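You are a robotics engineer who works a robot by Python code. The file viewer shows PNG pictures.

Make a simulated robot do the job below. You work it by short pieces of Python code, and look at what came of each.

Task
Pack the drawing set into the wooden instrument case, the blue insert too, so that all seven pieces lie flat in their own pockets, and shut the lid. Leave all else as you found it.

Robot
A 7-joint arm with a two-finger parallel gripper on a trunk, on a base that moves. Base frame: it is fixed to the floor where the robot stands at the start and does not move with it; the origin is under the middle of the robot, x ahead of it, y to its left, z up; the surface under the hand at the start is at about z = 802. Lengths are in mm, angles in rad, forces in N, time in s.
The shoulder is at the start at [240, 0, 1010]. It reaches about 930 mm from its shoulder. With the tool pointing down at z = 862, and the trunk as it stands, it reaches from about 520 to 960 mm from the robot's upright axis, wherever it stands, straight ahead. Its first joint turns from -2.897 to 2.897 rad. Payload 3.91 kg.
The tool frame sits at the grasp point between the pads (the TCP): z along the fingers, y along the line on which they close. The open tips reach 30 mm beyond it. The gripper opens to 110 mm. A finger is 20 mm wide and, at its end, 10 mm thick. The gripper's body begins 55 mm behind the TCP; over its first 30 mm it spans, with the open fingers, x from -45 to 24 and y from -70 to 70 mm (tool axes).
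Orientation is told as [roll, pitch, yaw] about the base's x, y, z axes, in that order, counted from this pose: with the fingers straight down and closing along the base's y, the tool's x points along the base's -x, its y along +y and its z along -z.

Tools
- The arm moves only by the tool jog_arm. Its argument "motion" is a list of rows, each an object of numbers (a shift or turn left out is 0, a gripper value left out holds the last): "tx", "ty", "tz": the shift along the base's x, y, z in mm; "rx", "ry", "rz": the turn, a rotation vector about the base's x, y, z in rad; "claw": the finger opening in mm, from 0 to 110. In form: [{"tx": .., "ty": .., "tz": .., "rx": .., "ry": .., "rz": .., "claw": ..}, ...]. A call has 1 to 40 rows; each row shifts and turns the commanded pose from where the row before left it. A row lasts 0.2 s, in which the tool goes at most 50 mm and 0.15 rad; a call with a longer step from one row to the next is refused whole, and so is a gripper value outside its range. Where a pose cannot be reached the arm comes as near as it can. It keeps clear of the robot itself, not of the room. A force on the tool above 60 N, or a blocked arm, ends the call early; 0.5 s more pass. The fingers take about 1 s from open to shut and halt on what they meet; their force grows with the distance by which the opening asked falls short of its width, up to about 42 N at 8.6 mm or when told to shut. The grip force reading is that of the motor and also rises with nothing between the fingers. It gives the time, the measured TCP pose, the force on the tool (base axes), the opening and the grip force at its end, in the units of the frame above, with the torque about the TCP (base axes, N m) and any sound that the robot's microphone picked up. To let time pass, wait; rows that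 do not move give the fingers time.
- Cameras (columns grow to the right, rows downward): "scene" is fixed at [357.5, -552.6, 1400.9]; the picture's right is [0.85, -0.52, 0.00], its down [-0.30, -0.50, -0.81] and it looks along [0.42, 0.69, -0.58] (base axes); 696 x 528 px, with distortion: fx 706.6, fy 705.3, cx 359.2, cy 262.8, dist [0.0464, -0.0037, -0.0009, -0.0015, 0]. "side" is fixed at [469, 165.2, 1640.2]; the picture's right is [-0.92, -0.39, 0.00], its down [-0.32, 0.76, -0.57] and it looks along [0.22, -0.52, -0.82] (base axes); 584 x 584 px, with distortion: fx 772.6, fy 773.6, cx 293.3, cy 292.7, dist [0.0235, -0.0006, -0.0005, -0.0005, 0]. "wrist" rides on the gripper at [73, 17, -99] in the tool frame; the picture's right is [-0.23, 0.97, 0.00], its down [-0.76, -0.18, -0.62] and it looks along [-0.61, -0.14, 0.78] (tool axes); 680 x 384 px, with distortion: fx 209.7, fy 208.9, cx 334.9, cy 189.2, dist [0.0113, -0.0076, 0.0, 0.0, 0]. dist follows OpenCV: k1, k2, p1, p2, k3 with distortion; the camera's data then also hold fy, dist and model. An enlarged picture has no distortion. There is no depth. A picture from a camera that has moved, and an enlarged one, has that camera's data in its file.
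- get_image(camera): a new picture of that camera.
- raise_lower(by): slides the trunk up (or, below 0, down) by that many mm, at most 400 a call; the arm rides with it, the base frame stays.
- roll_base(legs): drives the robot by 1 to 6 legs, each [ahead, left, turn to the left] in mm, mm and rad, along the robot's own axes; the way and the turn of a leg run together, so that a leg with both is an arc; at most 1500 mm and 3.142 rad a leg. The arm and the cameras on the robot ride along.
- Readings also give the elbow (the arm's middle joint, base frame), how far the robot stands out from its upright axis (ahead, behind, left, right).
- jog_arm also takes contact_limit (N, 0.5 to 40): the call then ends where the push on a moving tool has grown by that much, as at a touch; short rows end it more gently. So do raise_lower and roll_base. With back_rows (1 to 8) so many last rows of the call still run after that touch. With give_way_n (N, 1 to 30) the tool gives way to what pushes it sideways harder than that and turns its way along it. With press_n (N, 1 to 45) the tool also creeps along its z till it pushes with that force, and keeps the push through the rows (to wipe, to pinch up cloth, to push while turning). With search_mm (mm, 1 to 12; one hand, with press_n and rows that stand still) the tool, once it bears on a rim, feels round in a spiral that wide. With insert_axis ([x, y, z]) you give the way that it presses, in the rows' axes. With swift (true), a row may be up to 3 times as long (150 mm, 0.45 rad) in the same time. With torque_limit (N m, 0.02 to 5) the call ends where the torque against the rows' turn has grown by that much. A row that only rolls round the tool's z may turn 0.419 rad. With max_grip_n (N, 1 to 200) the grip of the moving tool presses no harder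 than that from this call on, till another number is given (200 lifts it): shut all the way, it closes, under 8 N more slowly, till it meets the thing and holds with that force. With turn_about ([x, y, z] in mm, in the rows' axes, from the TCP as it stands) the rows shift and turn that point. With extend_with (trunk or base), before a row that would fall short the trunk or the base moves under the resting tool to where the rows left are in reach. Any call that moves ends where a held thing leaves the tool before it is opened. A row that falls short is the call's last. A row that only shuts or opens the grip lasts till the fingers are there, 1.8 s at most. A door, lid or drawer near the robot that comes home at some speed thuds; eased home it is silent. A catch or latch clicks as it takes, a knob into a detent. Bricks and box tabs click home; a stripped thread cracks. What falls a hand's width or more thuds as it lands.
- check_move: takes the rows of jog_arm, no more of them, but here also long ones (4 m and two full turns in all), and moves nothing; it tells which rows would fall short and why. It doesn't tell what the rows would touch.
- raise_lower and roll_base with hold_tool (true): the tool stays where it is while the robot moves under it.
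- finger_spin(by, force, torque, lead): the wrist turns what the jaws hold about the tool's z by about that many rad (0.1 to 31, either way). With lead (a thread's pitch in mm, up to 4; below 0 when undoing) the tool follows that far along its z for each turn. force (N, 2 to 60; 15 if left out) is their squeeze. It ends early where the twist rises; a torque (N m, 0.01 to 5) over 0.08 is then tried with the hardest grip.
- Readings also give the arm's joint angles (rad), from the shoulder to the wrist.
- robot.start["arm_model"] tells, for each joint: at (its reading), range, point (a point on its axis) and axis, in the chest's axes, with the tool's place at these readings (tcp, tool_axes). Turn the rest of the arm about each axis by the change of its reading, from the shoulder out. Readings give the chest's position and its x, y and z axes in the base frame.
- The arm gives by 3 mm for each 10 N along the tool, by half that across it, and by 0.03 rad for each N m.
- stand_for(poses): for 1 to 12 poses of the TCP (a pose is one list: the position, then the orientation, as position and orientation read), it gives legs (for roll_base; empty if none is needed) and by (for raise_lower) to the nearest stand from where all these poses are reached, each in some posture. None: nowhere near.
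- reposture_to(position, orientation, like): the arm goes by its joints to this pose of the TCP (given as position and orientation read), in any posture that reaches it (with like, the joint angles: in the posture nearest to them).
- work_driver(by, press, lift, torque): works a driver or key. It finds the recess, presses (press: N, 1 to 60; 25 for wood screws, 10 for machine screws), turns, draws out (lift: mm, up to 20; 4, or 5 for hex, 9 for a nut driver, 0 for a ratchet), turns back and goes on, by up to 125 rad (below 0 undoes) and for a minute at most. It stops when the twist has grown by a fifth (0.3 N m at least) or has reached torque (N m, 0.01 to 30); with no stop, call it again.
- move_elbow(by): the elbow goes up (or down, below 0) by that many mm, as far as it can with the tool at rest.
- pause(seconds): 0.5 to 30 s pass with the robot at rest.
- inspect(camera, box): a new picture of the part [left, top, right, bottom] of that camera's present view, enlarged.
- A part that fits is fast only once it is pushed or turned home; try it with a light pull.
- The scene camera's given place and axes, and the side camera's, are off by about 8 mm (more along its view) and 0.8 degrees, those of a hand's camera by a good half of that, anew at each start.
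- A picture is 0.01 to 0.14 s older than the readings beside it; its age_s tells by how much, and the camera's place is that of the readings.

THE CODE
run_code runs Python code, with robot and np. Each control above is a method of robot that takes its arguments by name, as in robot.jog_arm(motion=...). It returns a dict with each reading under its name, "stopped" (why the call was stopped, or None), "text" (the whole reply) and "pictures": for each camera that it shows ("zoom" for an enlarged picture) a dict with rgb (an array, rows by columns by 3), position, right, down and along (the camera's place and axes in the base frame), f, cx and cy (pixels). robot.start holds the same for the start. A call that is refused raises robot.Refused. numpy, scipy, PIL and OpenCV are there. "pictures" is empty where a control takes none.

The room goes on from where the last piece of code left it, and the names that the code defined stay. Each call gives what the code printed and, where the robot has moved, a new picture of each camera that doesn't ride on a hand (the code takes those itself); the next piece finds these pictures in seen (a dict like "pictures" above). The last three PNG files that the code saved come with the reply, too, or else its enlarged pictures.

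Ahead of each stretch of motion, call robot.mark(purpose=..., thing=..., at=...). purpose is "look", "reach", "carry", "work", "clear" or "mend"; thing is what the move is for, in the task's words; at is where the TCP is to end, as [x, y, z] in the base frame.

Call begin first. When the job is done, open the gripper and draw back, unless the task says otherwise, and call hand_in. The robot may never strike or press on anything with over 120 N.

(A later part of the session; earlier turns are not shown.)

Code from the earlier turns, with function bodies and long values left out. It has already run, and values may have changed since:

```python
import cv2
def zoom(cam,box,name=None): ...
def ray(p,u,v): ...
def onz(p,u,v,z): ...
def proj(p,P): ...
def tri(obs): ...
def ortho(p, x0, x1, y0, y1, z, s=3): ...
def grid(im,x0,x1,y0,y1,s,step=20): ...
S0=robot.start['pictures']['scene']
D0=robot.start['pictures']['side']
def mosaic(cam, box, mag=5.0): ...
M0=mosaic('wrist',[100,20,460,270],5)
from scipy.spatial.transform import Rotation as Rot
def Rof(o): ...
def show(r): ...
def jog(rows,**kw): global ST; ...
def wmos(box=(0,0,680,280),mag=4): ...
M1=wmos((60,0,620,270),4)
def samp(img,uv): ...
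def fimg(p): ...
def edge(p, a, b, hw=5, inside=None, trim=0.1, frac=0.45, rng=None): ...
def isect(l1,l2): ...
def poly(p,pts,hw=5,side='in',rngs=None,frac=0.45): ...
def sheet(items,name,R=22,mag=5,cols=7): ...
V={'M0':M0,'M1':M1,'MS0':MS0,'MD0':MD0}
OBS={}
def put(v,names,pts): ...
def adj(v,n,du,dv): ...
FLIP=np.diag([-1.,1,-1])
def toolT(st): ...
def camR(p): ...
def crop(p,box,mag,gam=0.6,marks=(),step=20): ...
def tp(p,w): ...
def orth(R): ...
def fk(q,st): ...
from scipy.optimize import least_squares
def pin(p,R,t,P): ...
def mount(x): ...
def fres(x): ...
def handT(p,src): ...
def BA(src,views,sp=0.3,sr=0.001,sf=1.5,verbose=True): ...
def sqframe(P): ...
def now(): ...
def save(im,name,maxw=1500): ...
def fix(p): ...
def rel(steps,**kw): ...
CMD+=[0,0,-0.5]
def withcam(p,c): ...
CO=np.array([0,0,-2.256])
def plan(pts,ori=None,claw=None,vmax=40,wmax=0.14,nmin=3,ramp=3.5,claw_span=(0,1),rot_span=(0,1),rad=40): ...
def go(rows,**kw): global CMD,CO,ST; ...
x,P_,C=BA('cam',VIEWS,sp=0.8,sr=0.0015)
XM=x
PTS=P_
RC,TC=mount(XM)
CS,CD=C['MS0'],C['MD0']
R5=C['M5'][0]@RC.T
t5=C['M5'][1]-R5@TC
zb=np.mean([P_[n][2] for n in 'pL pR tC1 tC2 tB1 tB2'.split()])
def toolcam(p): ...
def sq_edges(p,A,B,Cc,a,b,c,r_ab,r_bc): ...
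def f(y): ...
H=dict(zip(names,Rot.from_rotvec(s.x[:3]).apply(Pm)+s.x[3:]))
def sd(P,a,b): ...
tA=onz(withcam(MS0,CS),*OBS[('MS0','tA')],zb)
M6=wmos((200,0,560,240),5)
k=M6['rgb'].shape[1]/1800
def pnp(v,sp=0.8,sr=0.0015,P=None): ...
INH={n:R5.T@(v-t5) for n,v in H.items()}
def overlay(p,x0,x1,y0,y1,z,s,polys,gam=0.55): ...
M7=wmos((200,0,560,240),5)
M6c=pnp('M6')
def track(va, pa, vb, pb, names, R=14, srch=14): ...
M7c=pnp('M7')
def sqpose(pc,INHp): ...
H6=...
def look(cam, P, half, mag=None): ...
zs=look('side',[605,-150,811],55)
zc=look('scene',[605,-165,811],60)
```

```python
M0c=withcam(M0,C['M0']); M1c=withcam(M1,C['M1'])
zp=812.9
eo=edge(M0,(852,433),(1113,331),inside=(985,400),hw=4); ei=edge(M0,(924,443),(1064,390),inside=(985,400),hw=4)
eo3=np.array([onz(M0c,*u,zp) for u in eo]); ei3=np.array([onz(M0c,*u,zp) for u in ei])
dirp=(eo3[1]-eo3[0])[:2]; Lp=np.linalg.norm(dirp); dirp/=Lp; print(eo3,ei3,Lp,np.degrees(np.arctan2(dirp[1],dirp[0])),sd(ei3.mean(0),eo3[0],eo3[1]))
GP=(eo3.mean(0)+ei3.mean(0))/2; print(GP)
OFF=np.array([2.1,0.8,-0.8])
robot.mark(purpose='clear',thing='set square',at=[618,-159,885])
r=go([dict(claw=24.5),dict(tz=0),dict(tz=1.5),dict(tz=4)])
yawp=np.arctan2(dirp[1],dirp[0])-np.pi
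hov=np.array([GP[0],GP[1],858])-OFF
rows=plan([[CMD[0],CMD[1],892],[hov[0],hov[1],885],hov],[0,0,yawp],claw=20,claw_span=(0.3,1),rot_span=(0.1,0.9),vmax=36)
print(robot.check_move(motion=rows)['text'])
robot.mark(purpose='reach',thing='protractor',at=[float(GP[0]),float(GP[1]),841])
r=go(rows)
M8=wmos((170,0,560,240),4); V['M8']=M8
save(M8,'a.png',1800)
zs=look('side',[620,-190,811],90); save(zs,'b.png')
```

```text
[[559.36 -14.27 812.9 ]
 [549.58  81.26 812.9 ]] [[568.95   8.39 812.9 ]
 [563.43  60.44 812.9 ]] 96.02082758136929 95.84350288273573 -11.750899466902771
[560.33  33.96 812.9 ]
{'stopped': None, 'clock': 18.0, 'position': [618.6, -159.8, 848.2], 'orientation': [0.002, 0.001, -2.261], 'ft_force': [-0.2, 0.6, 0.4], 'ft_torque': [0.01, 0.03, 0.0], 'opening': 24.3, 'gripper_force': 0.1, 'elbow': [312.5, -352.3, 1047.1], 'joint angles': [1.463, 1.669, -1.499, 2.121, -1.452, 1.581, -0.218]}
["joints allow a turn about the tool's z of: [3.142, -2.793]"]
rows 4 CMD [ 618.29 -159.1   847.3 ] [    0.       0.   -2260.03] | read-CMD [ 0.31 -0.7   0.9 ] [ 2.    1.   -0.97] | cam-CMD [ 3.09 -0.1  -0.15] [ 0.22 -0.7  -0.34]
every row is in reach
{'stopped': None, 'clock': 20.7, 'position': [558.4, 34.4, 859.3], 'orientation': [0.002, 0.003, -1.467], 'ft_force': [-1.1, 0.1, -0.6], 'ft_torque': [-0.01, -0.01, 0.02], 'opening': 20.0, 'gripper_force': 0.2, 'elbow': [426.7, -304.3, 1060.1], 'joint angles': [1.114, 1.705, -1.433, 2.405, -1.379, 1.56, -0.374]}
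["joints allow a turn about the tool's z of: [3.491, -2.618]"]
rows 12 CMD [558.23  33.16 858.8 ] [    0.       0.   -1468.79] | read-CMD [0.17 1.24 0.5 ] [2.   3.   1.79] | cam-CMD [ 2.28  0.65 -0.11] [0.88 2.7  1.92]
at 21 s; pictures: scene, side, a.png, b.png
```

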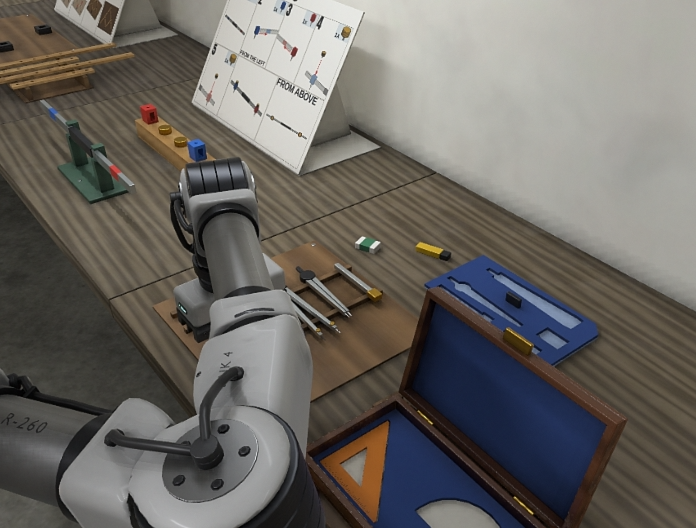

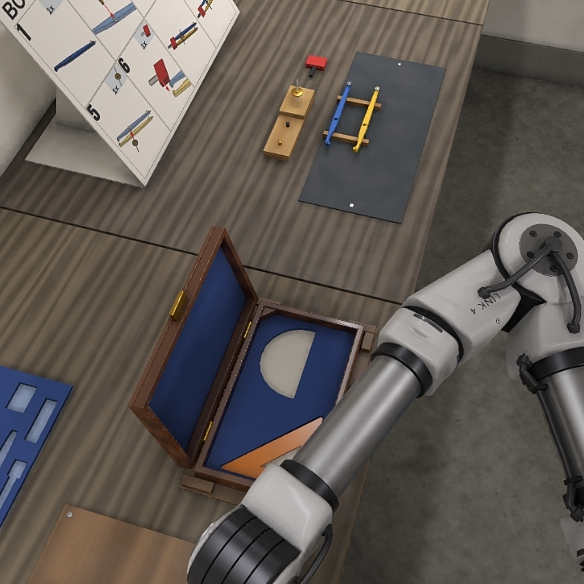

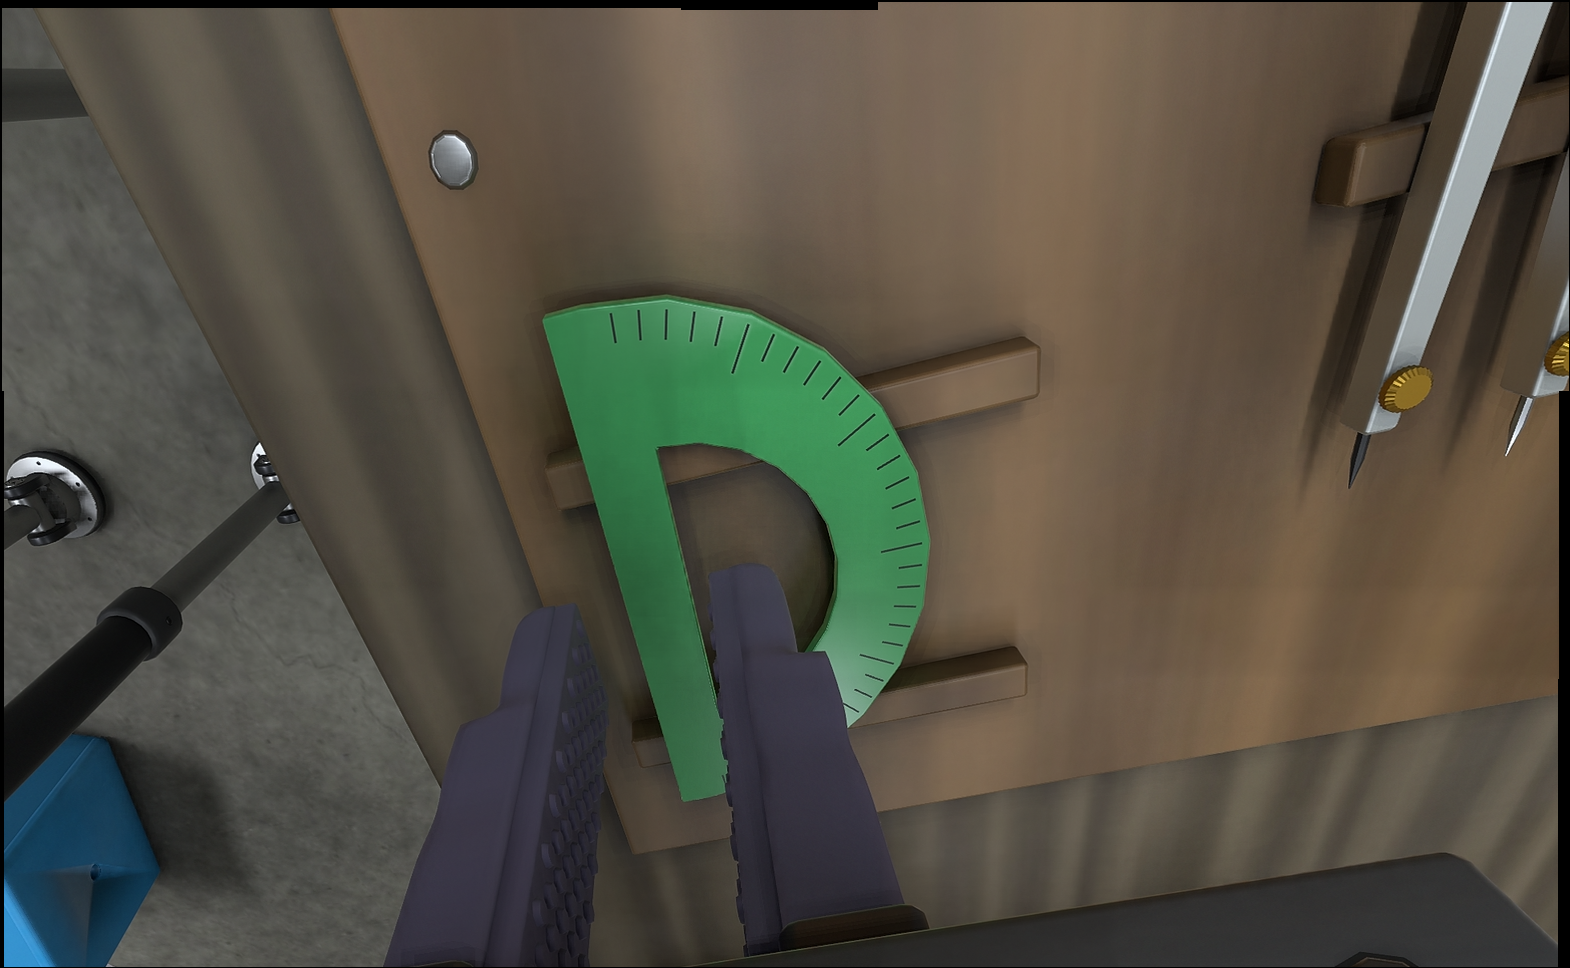

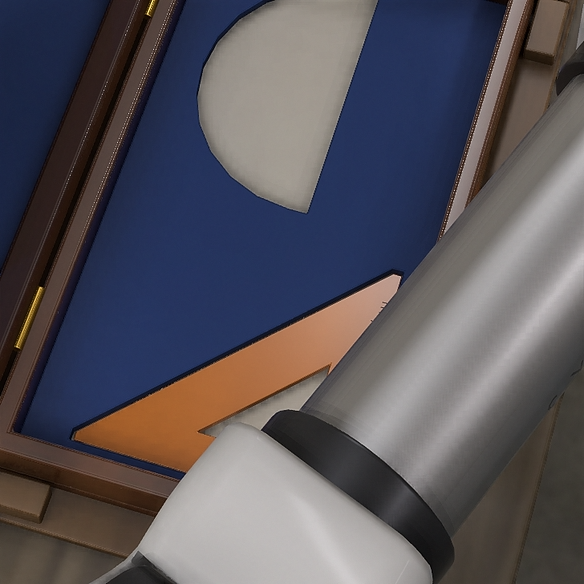

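```python
put('M8','prL prR pra matNR lead scr1 needle pinN',[(543.5,320.5),(682,801),(656,447),(634,854),(1349.5,489),(1409,392),(1506,456),(452,159)])
put('M0','prL needle pinN',[(1113,331),(1120.5,738),(1164,275)])
sheet([(v+' '+n,V[v],q) for (v,n),q in OBS.items() if v=='M8' or n in('prL','needle','pinN')],'a.png',R=18,mag=4,cols=11)
VIEWS=['M0','M1','M2','M3','M5','M6','M7','M8','MS0','MD0']
def refit(verbose=True):
    global XM,PTS,C,RC,TC,CS,CD
    XM,PTS,C=BA('cam',VIEWS,sp=0.7,sr=0.0012,verbose=verbose); RC,TC=mount(XM); CS,CD=C['MS0'],C['MD0']
def cv(v):
    q=withcam(V[v],C[v])
    if V[v]['cam']=='wrist': R=C[v][0]@RC.T; q.update(R=R,t=C[v][1]-R@TC)
    return q
refit()
c=cv('M8'); print(c['t'],c['t']-CMD,Rot.from_matrix(c['R']@FLIP).as_euler('xyz')*1000)
print({n:PTS[n].round(1).tolist() for n in 'prL prR pra prb'.split()})
print({n:(c['R'].T@(PTS[n]-c['t'])).round(1).tolist() for n in 'prL prR pra prb'.split()})
```

```text
cam cost 85.3 rot [-0.06  0.03  0.34] t [ 0.55 -1.15  9.  ] cam in tool [ 68.19  16.46 -91.24] fing [ 9.61  0.76 32.08] fres 0.6
   M0 rms 0.54 max 1.7 mrad [-0.8  -0.28 -0.93] mm [ 0.86 -0.46  0.77]
   M1 rms 0.37 max 0.7 mrad [0.1  0.44 0.9 ] mm [-0.04  0.11 -0.19]
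   M2 rms 0.56 max 1.5 mrad [-0.11 -0.22 -2.03] mm [-0.13 -0.98 -0.38]
   M3 rms 0.33 max 0.5 mrad [-0.09 -0.15  1.12] mm [0.27 0.66 0.57]
   M5 rms 0.56 max 1.4 mrad [-0.04  0.09 -0.04] mm [-0.79  0.4   0.12]
   M6 rms 0.24 max 0.4 mrad [-0.15 -0.31  0.65] mm [-0.45 -0.14 -0.94]
   M7 rms 0.19 max 0.3 mrad [-0.05 -0.06  0.13] mm [ 0.59 -0.2   0.46]
   M8 rms 0.28 max 0.6 mrad [0.37 0.02 0.4 ] mm [-0.26  0.62 -0.47]
   MS0 rms 0.7 max 3.5 mrad [ 8.63 -5.12 -4.53] mm [ 0.04 -3.66  4.83]
   MD0 rms 0.77 max 2.7 mrad [ 7.3   0.12 -3.7 ] mm [-0.35 -6.33 -3.29]
[560.26  34.42 858.22] [ 2.02  1.27 -0.58] [    0.89     3.07 -1466.47]
{'prL': [550.0, 80.9, 814.0], 'prR': [559.6, -14.1, 813.3], 'pra': [563.8, 60.6, 813.3], 'prb': [568.9, 8.8, 813.6]}
{'prL': [47.2, -5.4, 44.4], 'prR': [-48.3, -5.7, 44.7], 'pra': [25.5, 6.2, 45.0], 'prb': [-26.5, 5.9, 44.5]}
at 21 s; pictures: a.png
```

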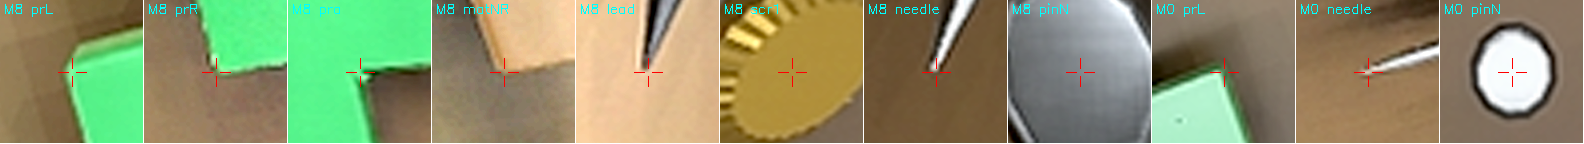

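```python
rows=plan([CMD+[0.1,-0.4,-16.9]],vmax=5,ramp=2)
r=go(rows,contact_limit=4)
M9=wmos((230,30,450,230),5); V['M9']=M9
track('M8',cv('M8'),'M9',fix(M9),['prL','prR','pra','pinN'],R=9)
c=pnp('M9')
print({n:(c['R'].T@(PTS[n]-c['t'])).round(1).tolist() for n in 'prL prR pra prb'.split()})
```

```text
{'stopped': None, 'clock': 22.1, 'position': [558.4, 35.1, 842.0], 'orientation': [0.002, 0.003, -1.467], 'ft_force': [-0.5, 0.0, 0.5], 'ft_torque': [0.01, 0.01, 0.01], 'opening': 20.0, 'gripper_force': 0.2, 'elbow': [429.0, -304.1, 1051.9], 'joint angles': [1.112, 1.688, -1.482, 2.41, -1.426, 1.539, -0.372]}
["joints allow a turn about the tool's z of: [3.491, -2.618]"]
rows 6 CMD [558.33  32.76 841.9 ] [    0.       0.   -1468.79] | read-CMD [0.07 2.34 0.1 ] [2.   3.   1.79] | cam-CMD [ 1.87  1.87 -0.38] [0.05 3.83 0.25]
prL 0.99 -4 -5 | prR 0.97 -3 -2 | pra 0.99 -4 -3 | pinN 0.99 7 -8 | 
M9 hand [560.56  34.11 841.63] -CMD [ 2.23  1.36 -0.27] [   -0.56     4.08 -1465.68] res [ 1.1 -1.   0.3 -0.2  1.2 -0.3 -9.6  1.7]
{'prL': [47.6, -5.6, 27.8], 'prR': [-47.9, -6.0, 28.1], 'pra': [25.9, 6.0, 28.4], 'prb': [-26.2, 5.6, 27.9]}
at 22 s; pictures: scene, side, 171_zoom.png, 172_zoom.png, 173_zoom.png
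```

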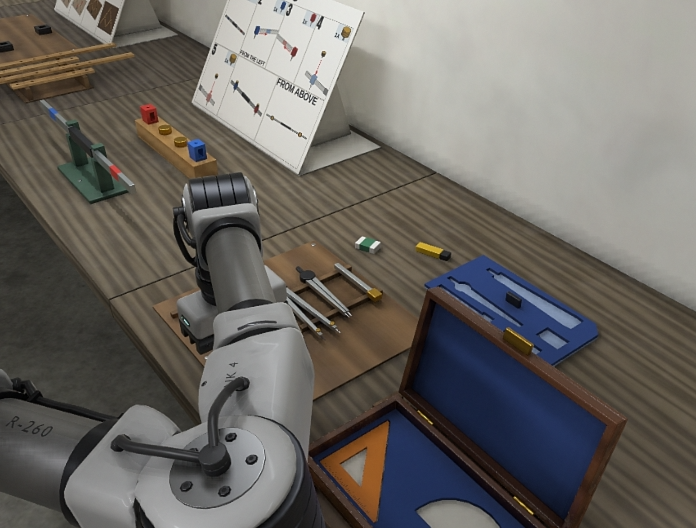

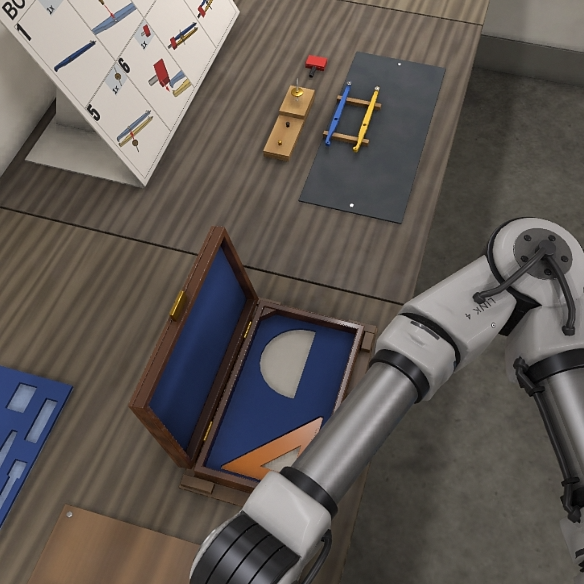

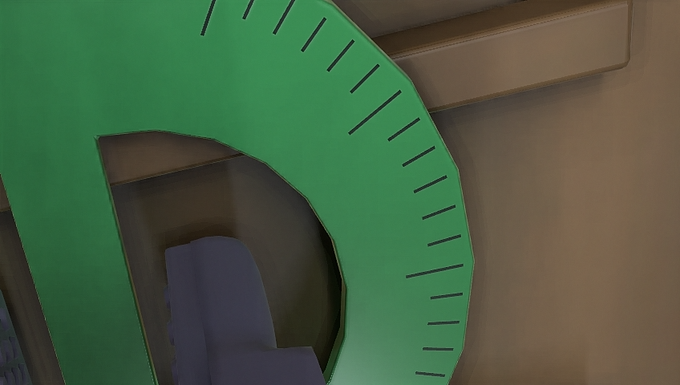

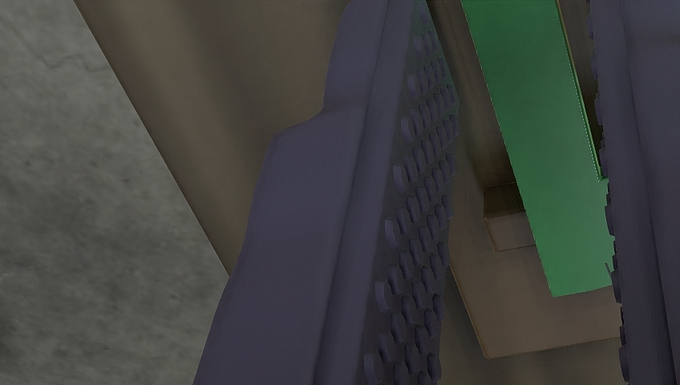

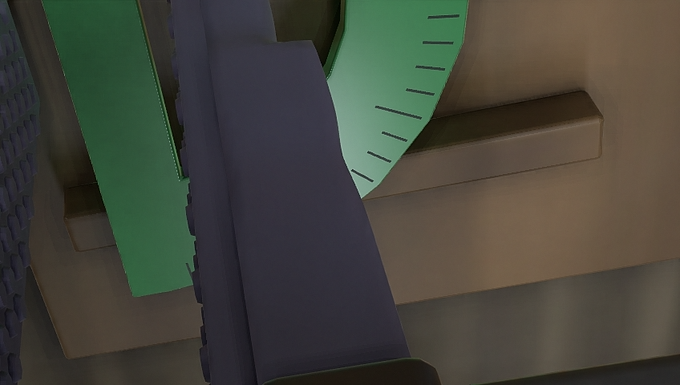

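```python
del OBS[('M9','pinN')]
r=go([dict(claw=0),dict(tz=0),dict(tz=0)],max_grip_n=15)
assert 9<r['opening']<13 and r['gripper_force']>6
pm=(PTS['pL']+PTS['pR'])/2+[1,0.1,0]; qm=(PTS['prL']+PTS['prR'])/2
tg=CMD+(pm-qm)*[1,1,0]
rows=plan([CMD+[0,0,50],[tg[0],tg[1],892],[tg[0],tg[1],868]],[0,0,CO[2]-0.006],vmax=36)
print(robot.check_move(motion=rows)['text'])
robot.mark(purpose='carry',thing='protractor',at=[float(tg[0]),float(tg[1]),842])
r=go(rows)
M10=wmos((170,0,520,240),4); V['M10']=M10
save(crop(M10,(0,0,M10['rgb'].shape[1],M10['rgb'].shape[0]),1,gam=0.7,step=100),'a.png',1800)
```

```text
{'stopped': None, 'clock': 23.7, 'position': [557.5, 33.8, 841.4], 'orientation': [0.002, 0.005, -1.467], 'ft_force': [-0.6, 0.3, -0.2], 'ft_torque': [0.0, -0.02, -0.07], 'opening': 11.1, 'gripper_force': 16.3, 'elbow': [426.9, -302.3, 1050.2], 'joint angles': [1.115, 1.688, -1.48, 2.414, -1.426, 1.539, -0.374]}
['mean force: [-0.01, -0.02, 0.12]', "joints allow a turn about the tool's z of: [3.491, -2.618]"]
rows 3 CMD [558.33  32.76 841.9 ] [    0.       0.   -1468.79] | read-CMD [-0.83  1.04 -0.5 ] [2.   5.   1.79] | cam-CMD [ 1.35  1.35 -0.05] [1.16 4.55 0.05]
every row is in reach
{'stopped': None, 'clock': 27.0, 'position': [637.5, -268.6, 867.4], 'orientation': [0.001, 0.002, -1.475], 'ft_force': [-0.1, 0.1, 0.5], 'ft_torque': [-0.02, 0.02, -0.02], 'opening': 11.1, 'gripper_force': 15.9, 'elbow': [291.3, -359.3, 1028.4], 'joint angles': [1.527, 1.597, -1.436, 1.873, -1.503, 1.691, -1.314]}
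["joints allow a turn about the tool's z of: [4.363, -1.571]"]
rows 15 CMD [ 636.56 -268.41  868.  ] [    0.       0.   -1474.78] | read-CMD [ 0.94 -0.19 -0.6 ] [ 1.    2.   -0.22] | cam-CMD [ 1.88  0.24 -2.18] [-0.7   1.29 -0.65]
at 27 s; pictures: scene, side, a.png
```

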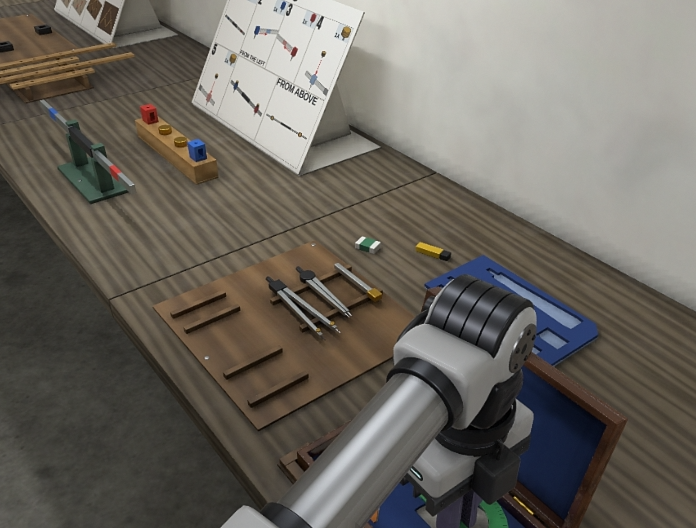

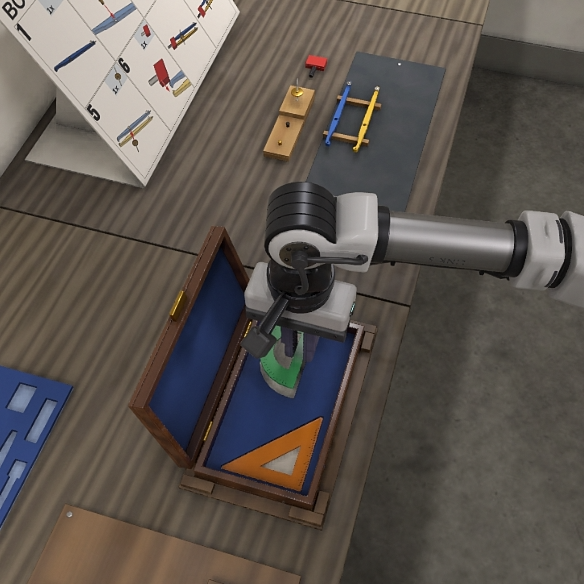

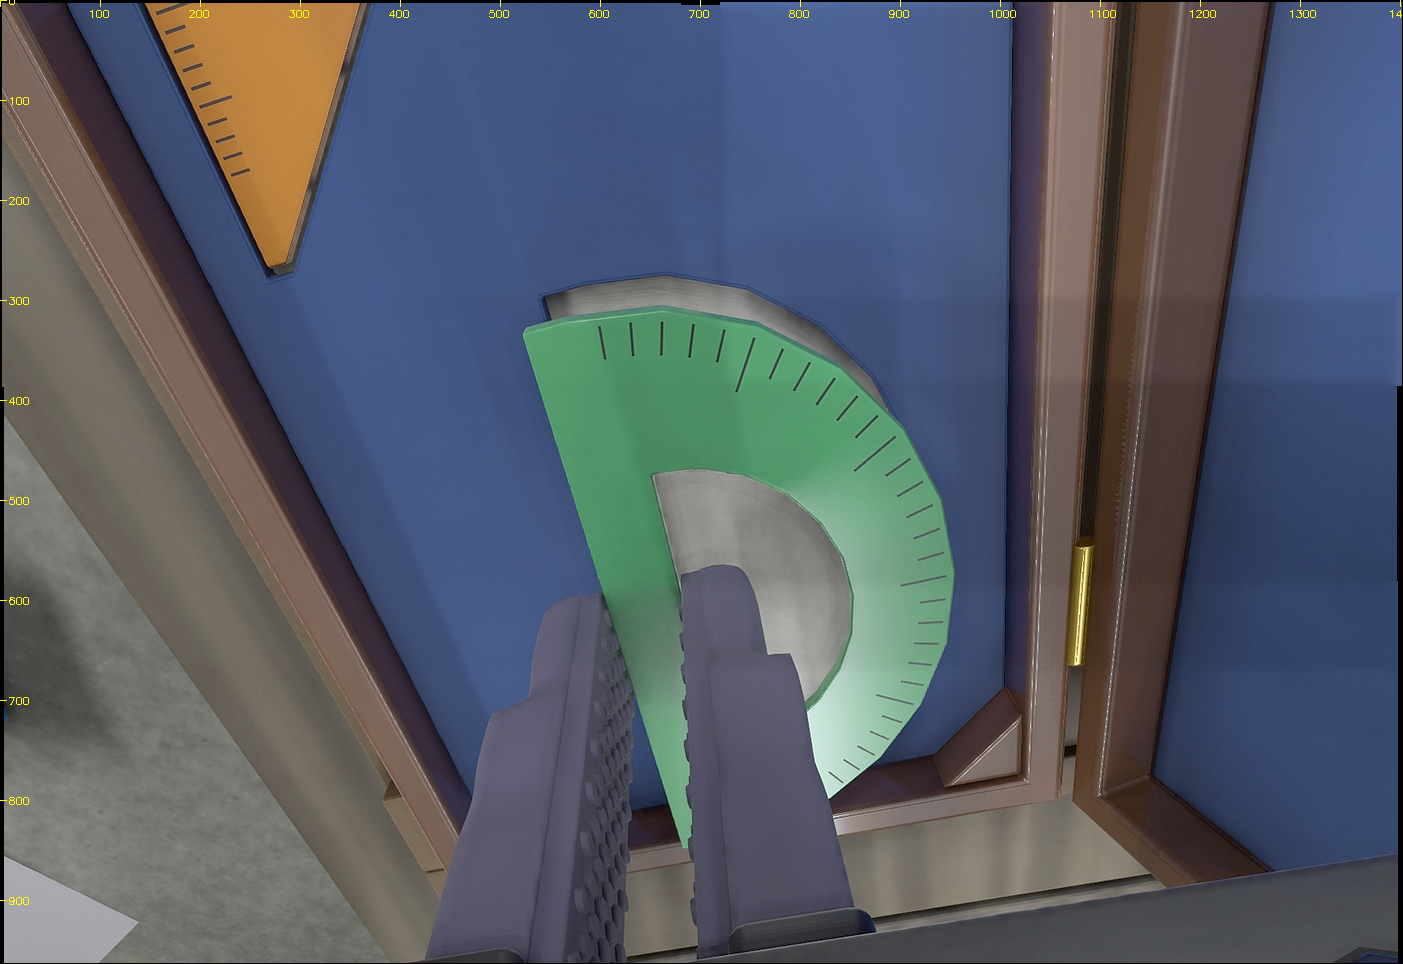

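```python
put('M10','pL tB1 tB2 h3 h4 cFR',[(541,298),(268,279),(295,275),(1084,543),(1074,664),(1026,780)])
sheet([(v+' '+n,V[v],q) for (v,n),q in OBS.items() if v=='M10']+[(n,M10,q) for n,q in (('prL',(523.5,334)),('prR',(684,848)),('pra',(651,474)),('apex',(954,574)))],'b.png',R=18,mag=4,cols=10)
VIEWS=['M0','M1','M2','M3','M5','M6','M7','M8','M9','M10','MS0','MD0']
refit(False)
c=cv('M10'); print(c['t'],c['t']-CMD,Rot.from_matrix(c['R']@FLIP).as_euler('xyz')*1000)
print({n:(proj(c,PTS[n])[0]-OBS[('M10',n)]).round(1).tolist() for (v,n) in OBS if v=='M10'})
zb=np.mean([PTS[n][2] for n in 'pL pR tC1 tC2 tB1 tB2'.split()]); print(zb)
def intool(p,uv,zt): return np.array([onz(toolcam(p),*u,zt) for u in uv])
out=intool(M10,[(523.5,334),(561,322),(663,310),(758,325),(841,368),(903,429),(941,500),(954,574),(946,643),(920,705),(881,756),(829,799),(684,848)],28.1); print(out[[0,7,-1]])
W=out@c['R'].T+c['t']
print('edge',W[0],W[-1],'pocket',PTS['pL'],PTS['pR'])
im1=overlay(cv('M5'),620,695,-325,-212,zb,7,[(W,(0,255,0))]); im2=overlay(c,620,695,-325,-212,zb,7,[(W,(255,0,0))])
save(np.hstack([im1,im2]),'a.png',1700)
```

```text
[ 638.51 -267.38  867.2 ] [ 1.95  1.03 -0.8 ] [   -0.55     1.41 -1475.61]
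{'pL': [0.3, -0.3], 'tB1': [0.1, -0.2], 'tB2': [-0.6, 0.0], 'h3': [-1.0, 1.3], 'h4': [0.2, -0.6], 'cFR': [1.1, 0.0]}
811.5665590323671
[[ 48.24  -5.96  28.1 ]
 [  0.64  47.72  28.1 ]
 [-47.43  -5.66  28.1 ]]
edge [ 627.98 -219.88  839.18] [ 637.37 -315.09  839.04] pocket [ 627.12 -220.35  811.06] [ 636.59 -316.33  812.03]
at 27 s; pictures: b.png, a.png
```

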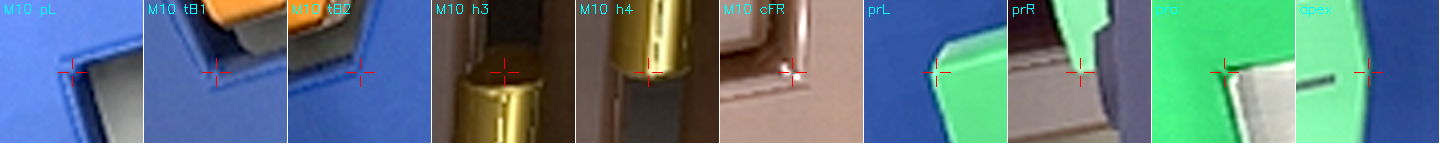

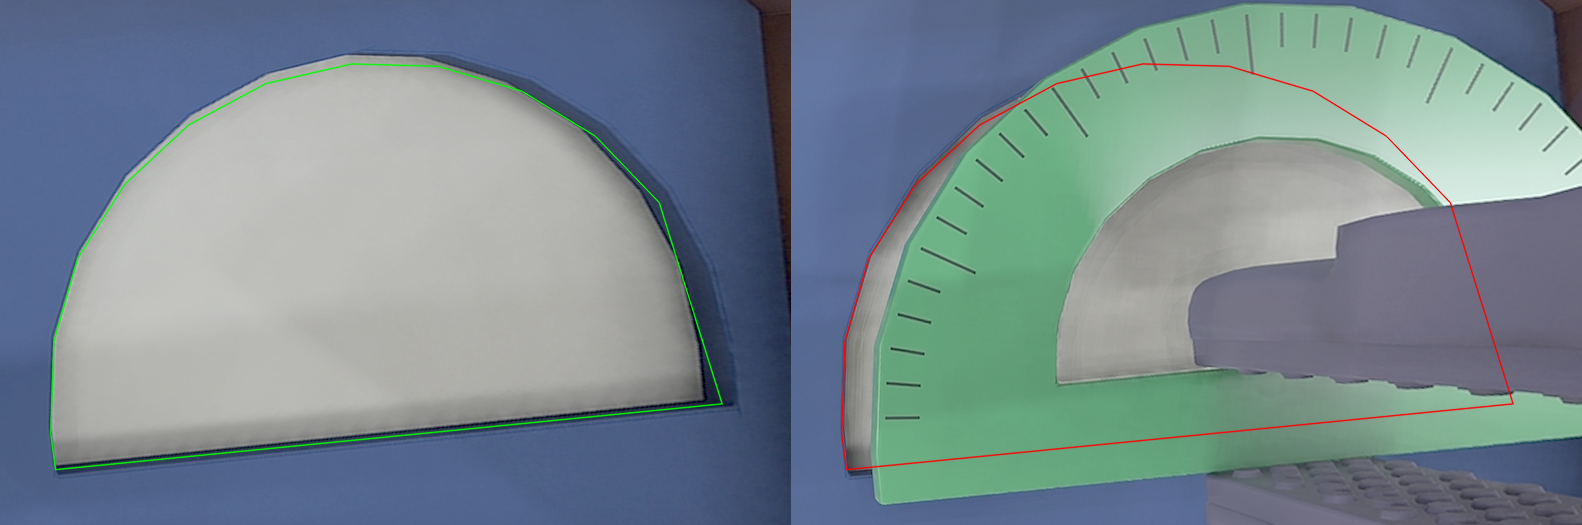

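```python
PR_IN=out
rows=plan([CMD+[0.35,-1.0,-22.5]],vmax=6,ramp=2.5)
r=go(rows)
M11=wmos((200,0,480,230),4); V['M11']=M11
track('M10',cv('M10'),'M11',fix(M11),['tB1','tB2','h3','h4','cFR'],R=9)
c=pnp('M11'); W=PR_IN@c['R'].T+c['t']; print(W[[0,7,-1]])
im1=overlay(cv('M5'),620,695,-325,-212,zb,7,[(W,(0,255,0))]); im2=overlay(c,620,695,-325,-212,zb,7,[(W,(255,0,0))])
save(np.hstack([im1,im2]),'a.png',1700)
```

```text
{'stopped': None, 'clock': 28.6, 'position': [638.2, -268.7, 845.1], 'orientation': [0.001, 0.002, -1.475], 'ft_force': [-0.4, 0.1, -0.5], 'ft_torque': [-0.03, 0.03, -0.01], 'opening': 11.1, 'gripper_force': 16.0, 'elbow': [291.0, -358.1, 1016.1], 'joint angles': [1.531, 1.571, -1.475, 1.881, -1.539, 1.662, -1.314]}
["joints allow a turn about the tool's z of: [4.363, -1.571]"]
rows 7 CMD [ 636.91 -269.41  845.5 ] [    0.       0.   -1474.78] | read-CMD [ 1.29  0.71 -0.4 ] [ 1.    2.   -0.22] | cam-CMD [1.99 1.94 0.28] [ 1.2   0.04 -1.16]
tB1 0.98 1 1 | tB2 0.99 0 1 | h3 0.98 4 3 | h4 0.97 4 3 | cFR 0.95 3 3 | 
M11 hand [ 638.6  -267.38  845.15] -CMD [ 1.69  2.03 -0.35] [    0.99     0.09 -1475.43] res [ 0.  -0.1 -0.1 -0.1 -0.9  1.1  0.  -1.1  1.2 -0.1]
[[ 628.1  -219.92  817.05]
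 [ 686.07 -262.19  817.1 ]
 [ 637.52 -315.13  817.04]]
at 29 s; pictures: scene, side, a.png
```

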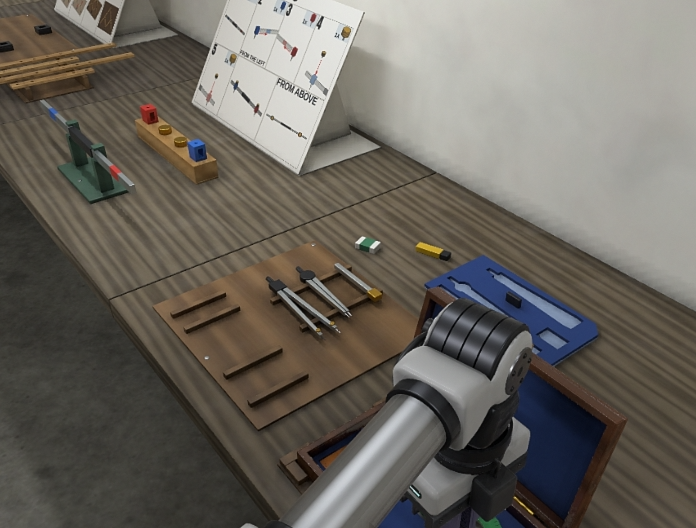

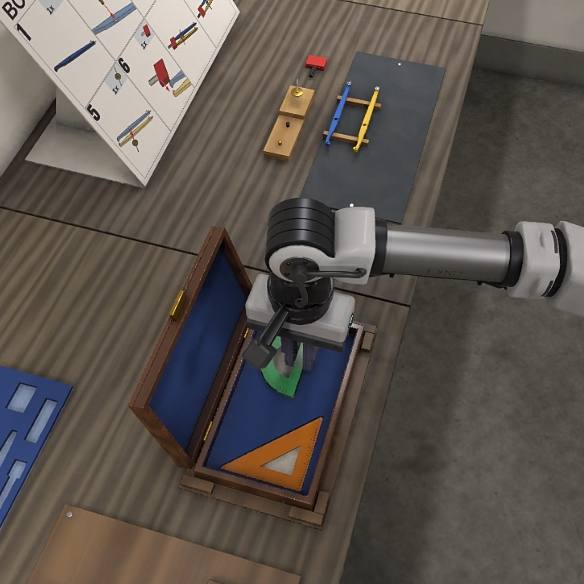

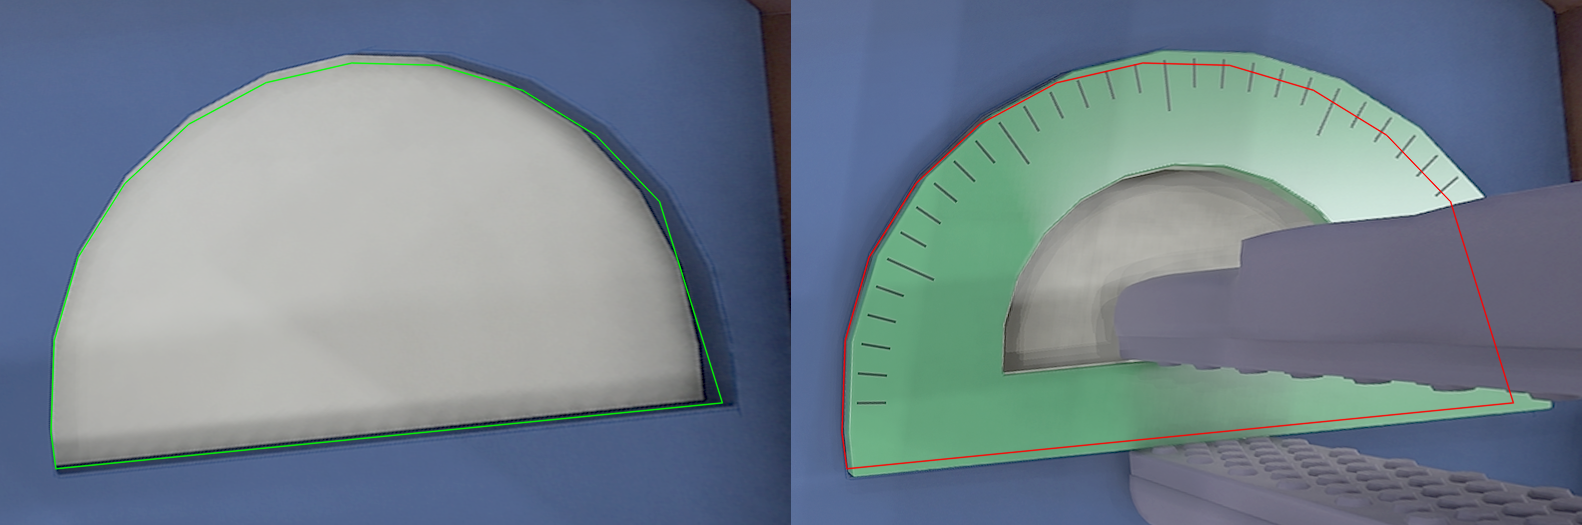

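```python
r=go([dict(ty=-0.7,tx=0.1,tz=-0.5),dict(ty=-0.4,tz=-0.6),dict(tz=-0.7),dict(tz=-0.8),dict(tz=-0.7),dict(tz=-0.5),dict(tz=0),dict(tz=0)],contact_limit=3)
M12=wmos((200,0,480,230),4); V['M12']=M12
track('M10',cv('M10'),'M12',fix(M12),['tB1','tB2','h3','h4','cFR'],R=9)
c=pnp('M12'); W=PR_IN@c['R'].T+c['t']; print(W[[0,7,-1]])
im1=overlay(cv('M5'),620,695,-325,-212,zb,7,[(W,(0,255,0))]); im2=overlay(c,620,695,-325,-212,zb,7,[])
save(np.hstack([im1,im2]),'a.png',1700)
```

```text
{'stopped': None, 'clock': 30.4, 'position': [637.2, -270.6, 842.9], 'orientation': [0.001, 0.004, -1.475], 'ft_force': [0.0, 0.4, 2.0], 'ft_torque': [0.08, 0.02, 0.01], 'opening': 11.1, 'gripper_force': 16.2, 'elbow': [287.4, -358.6, 1018.2], 'joint angles': [1.536, 1.567, -1.478, 1.88, -1.541, 1.66, -1.321]}
['mean force: [0.37, -0.03, 2.14]', "joints allow a turn about the tool's z of: [4.363, -1.571]"]
rows 8 CMD [ 637.01 -270.51  841.7 ] [    0.       0.   -1474.78] | read-CMD [ 0.19 -0.09  1.2 ] [ 1.    4.   -0.22] | cam-CMD [ 1.72  0.07 -0.35] [ 0.01  3.45 -1.44]
tB1 0.88 14 5 | tB2 0.95 14 7 | h3 0.99 1 2 | h4 0.98 2 0 | cFR 0.95 2 -2 | 
M12 hand [ 638.35 -270.26  841.54] -CMD [ 1.34  0.25 -0.16] [   -0.05     2.89 -1475.66] res [-0.8 -0.2  0.1 -0.8  0.7  1.3]
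[[ 627.83 -222.72  813.58]
 [ 685.79 -265.01  813.44]
 [ 637.22 -317.93  813.3 ]]
at 30 s; pictures: scene, side, a.png
```

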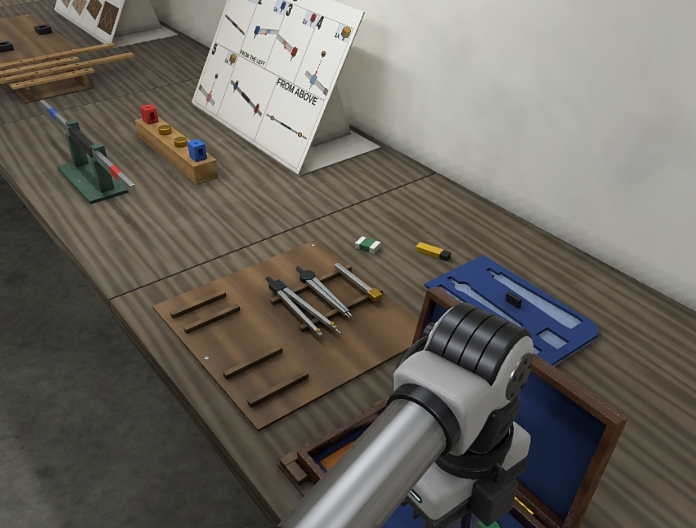

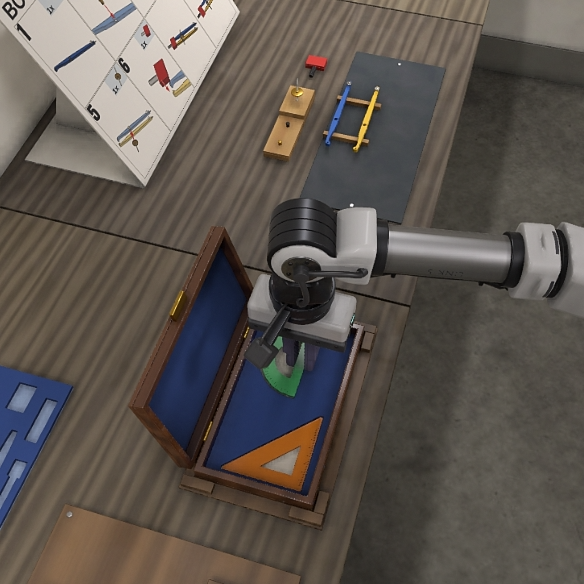

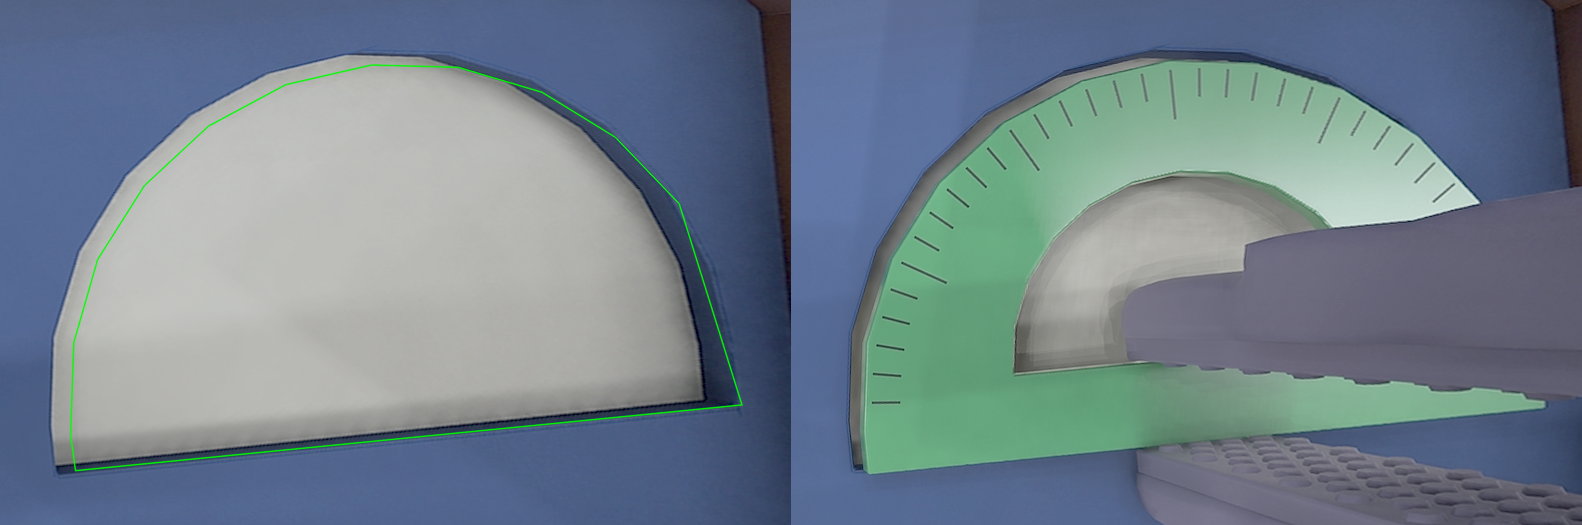

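```python
def same(pa,pb,uvs,R=10,srch=10):
    out=[]
    for u in uvs:
        u=np.array(u,float); ub=(u-[pa['cx'],pa['cy']])/pa['f']*pb['f']+[pb['cx'],pb['cy']]
        g=np.mgrid[-R:R+1,-R:R+1][::-1].reshape(2,-1).T; T=samp(fimg(pa),u+g*pa['f']/pb['f']).reshape(2*R+1,-1,3).astype(np.float32)
        g2=np.mgrid[-R-srch:R+srch+1,-R-srch:R+srch+1][::-1].reshape(2,-1).T+ub; I=samp(fimg(pb),g2).reshape(2*(R+srch)+1,-1,3).astype(np.float32)
        m=cv2.matchTemplate(I,T,cv2.TM_CCOEFF_NORMED); j,i=np.unravel_index(m.argmax(),m.shape); i=np.clip(i,1,2*srch-1); j=np.clip(j,1,2*srch-1)
        sub=lambda a,b,c:0.5*(a-c)/(a-2*b+c)
        out.append([i-srch+sub(*m[j,i-1:i+2]),j-srch+sub(*m[j-1:j+2,i]),m.max()])
    return np.array(out)
pp=[(604,357),(737,390),(856,470),(903,585),(878,696),(831,773),(684,845)]
print(same(M10,M11,pp)); print(same(M10,M12,pp))
z1=zoom('wrist',[290,165,403,229]); z2=zoom('wrist',[285,50,398,114])
save(np.vstack([crop(z1,(0,0,680,384),1.6,step=100),crop(z2,(0,0,680,384),1.6,step=100)]),'a.png')
save(cv2.resize(look('side',[650,-265,811],45)['rgb'],(800,800),interpolation=cv2.INTER_CUBIC),'b.png')
```

```text
[[ 0.13 -0.28  0.99]
 [ 0.18  0.3   0.98]
 [ 0.16  0.11  0.98]
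 [ 0.11  0.09  0.95]
 [ 0.02 -0.02  0.99]
 [ 0.08 -0.04  0.99]
 [ 0.07 -0.32  0.71]]
[[ 0.12 -0.58  0.97]
 [ 0.03  0.6   0.96]
 [ 0.34  0.27  0.97]
 [ 0.26  0.14  0.95]
 [-0.25  0.03  0.99]
 [ 0.03  0.02  0.99]
 [ 0.05 -0.32  0.72]]
at 30 s; pictures: a.png, b.png
```

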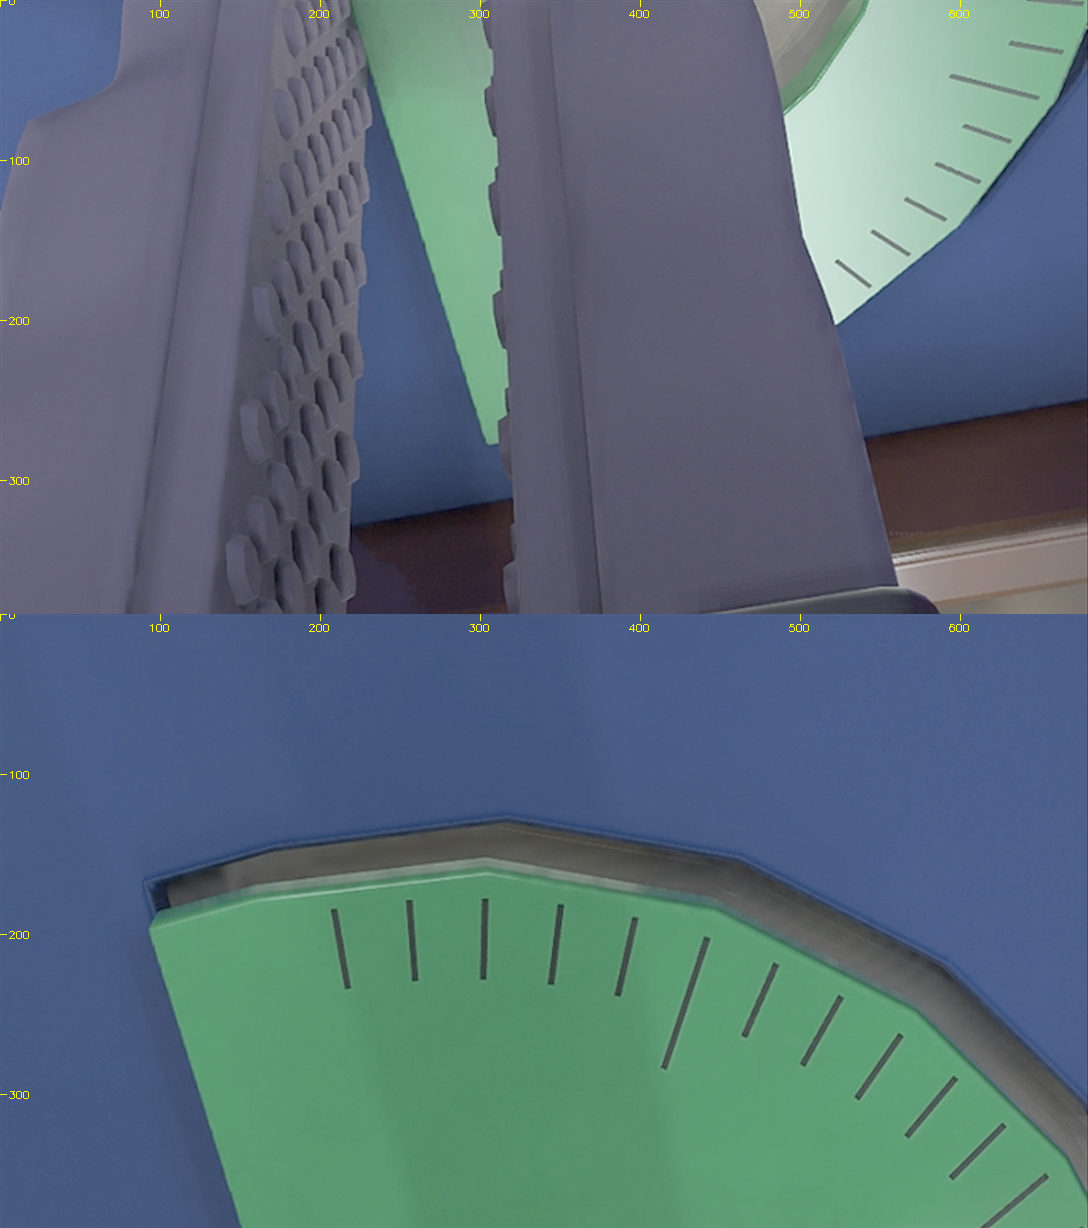

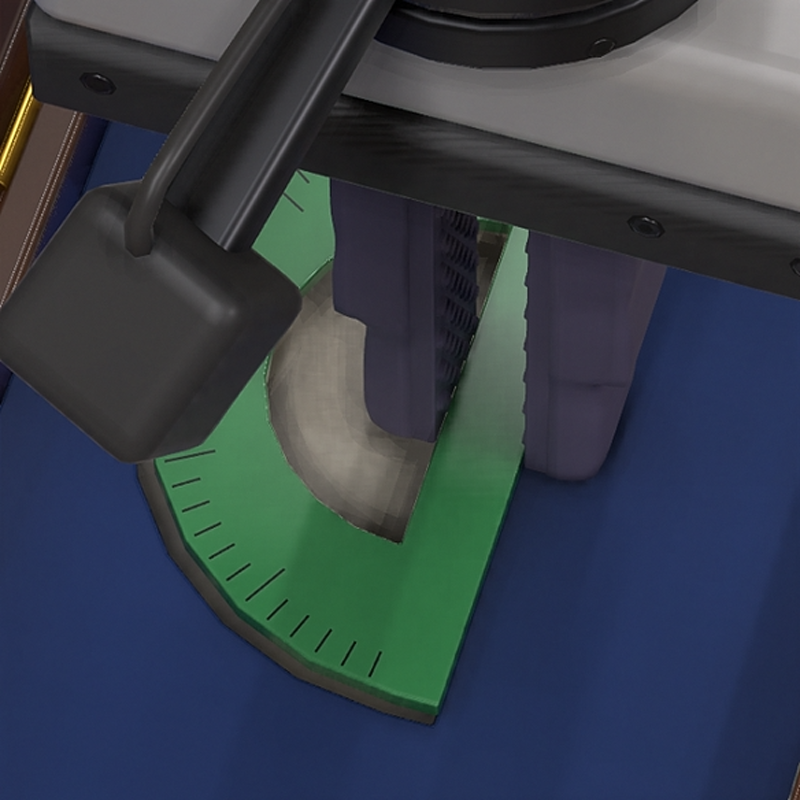

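```python
MS1=withcam(mosaic('scene',[250,220,470,350],6),CS)
save(MS1,'a.png',1500)
ims=[]
for p_ in (cv('M0'),cv('M1'),cv('M2')):
    ims.append(grid(overlay(p_,650,735,30,215,818,6,[],gam=0.7),650,735,30,215,6,10))
save(np.vstack(ims),'b.png')
```

```text
at 30 s; pictures: a.png, b.png
```

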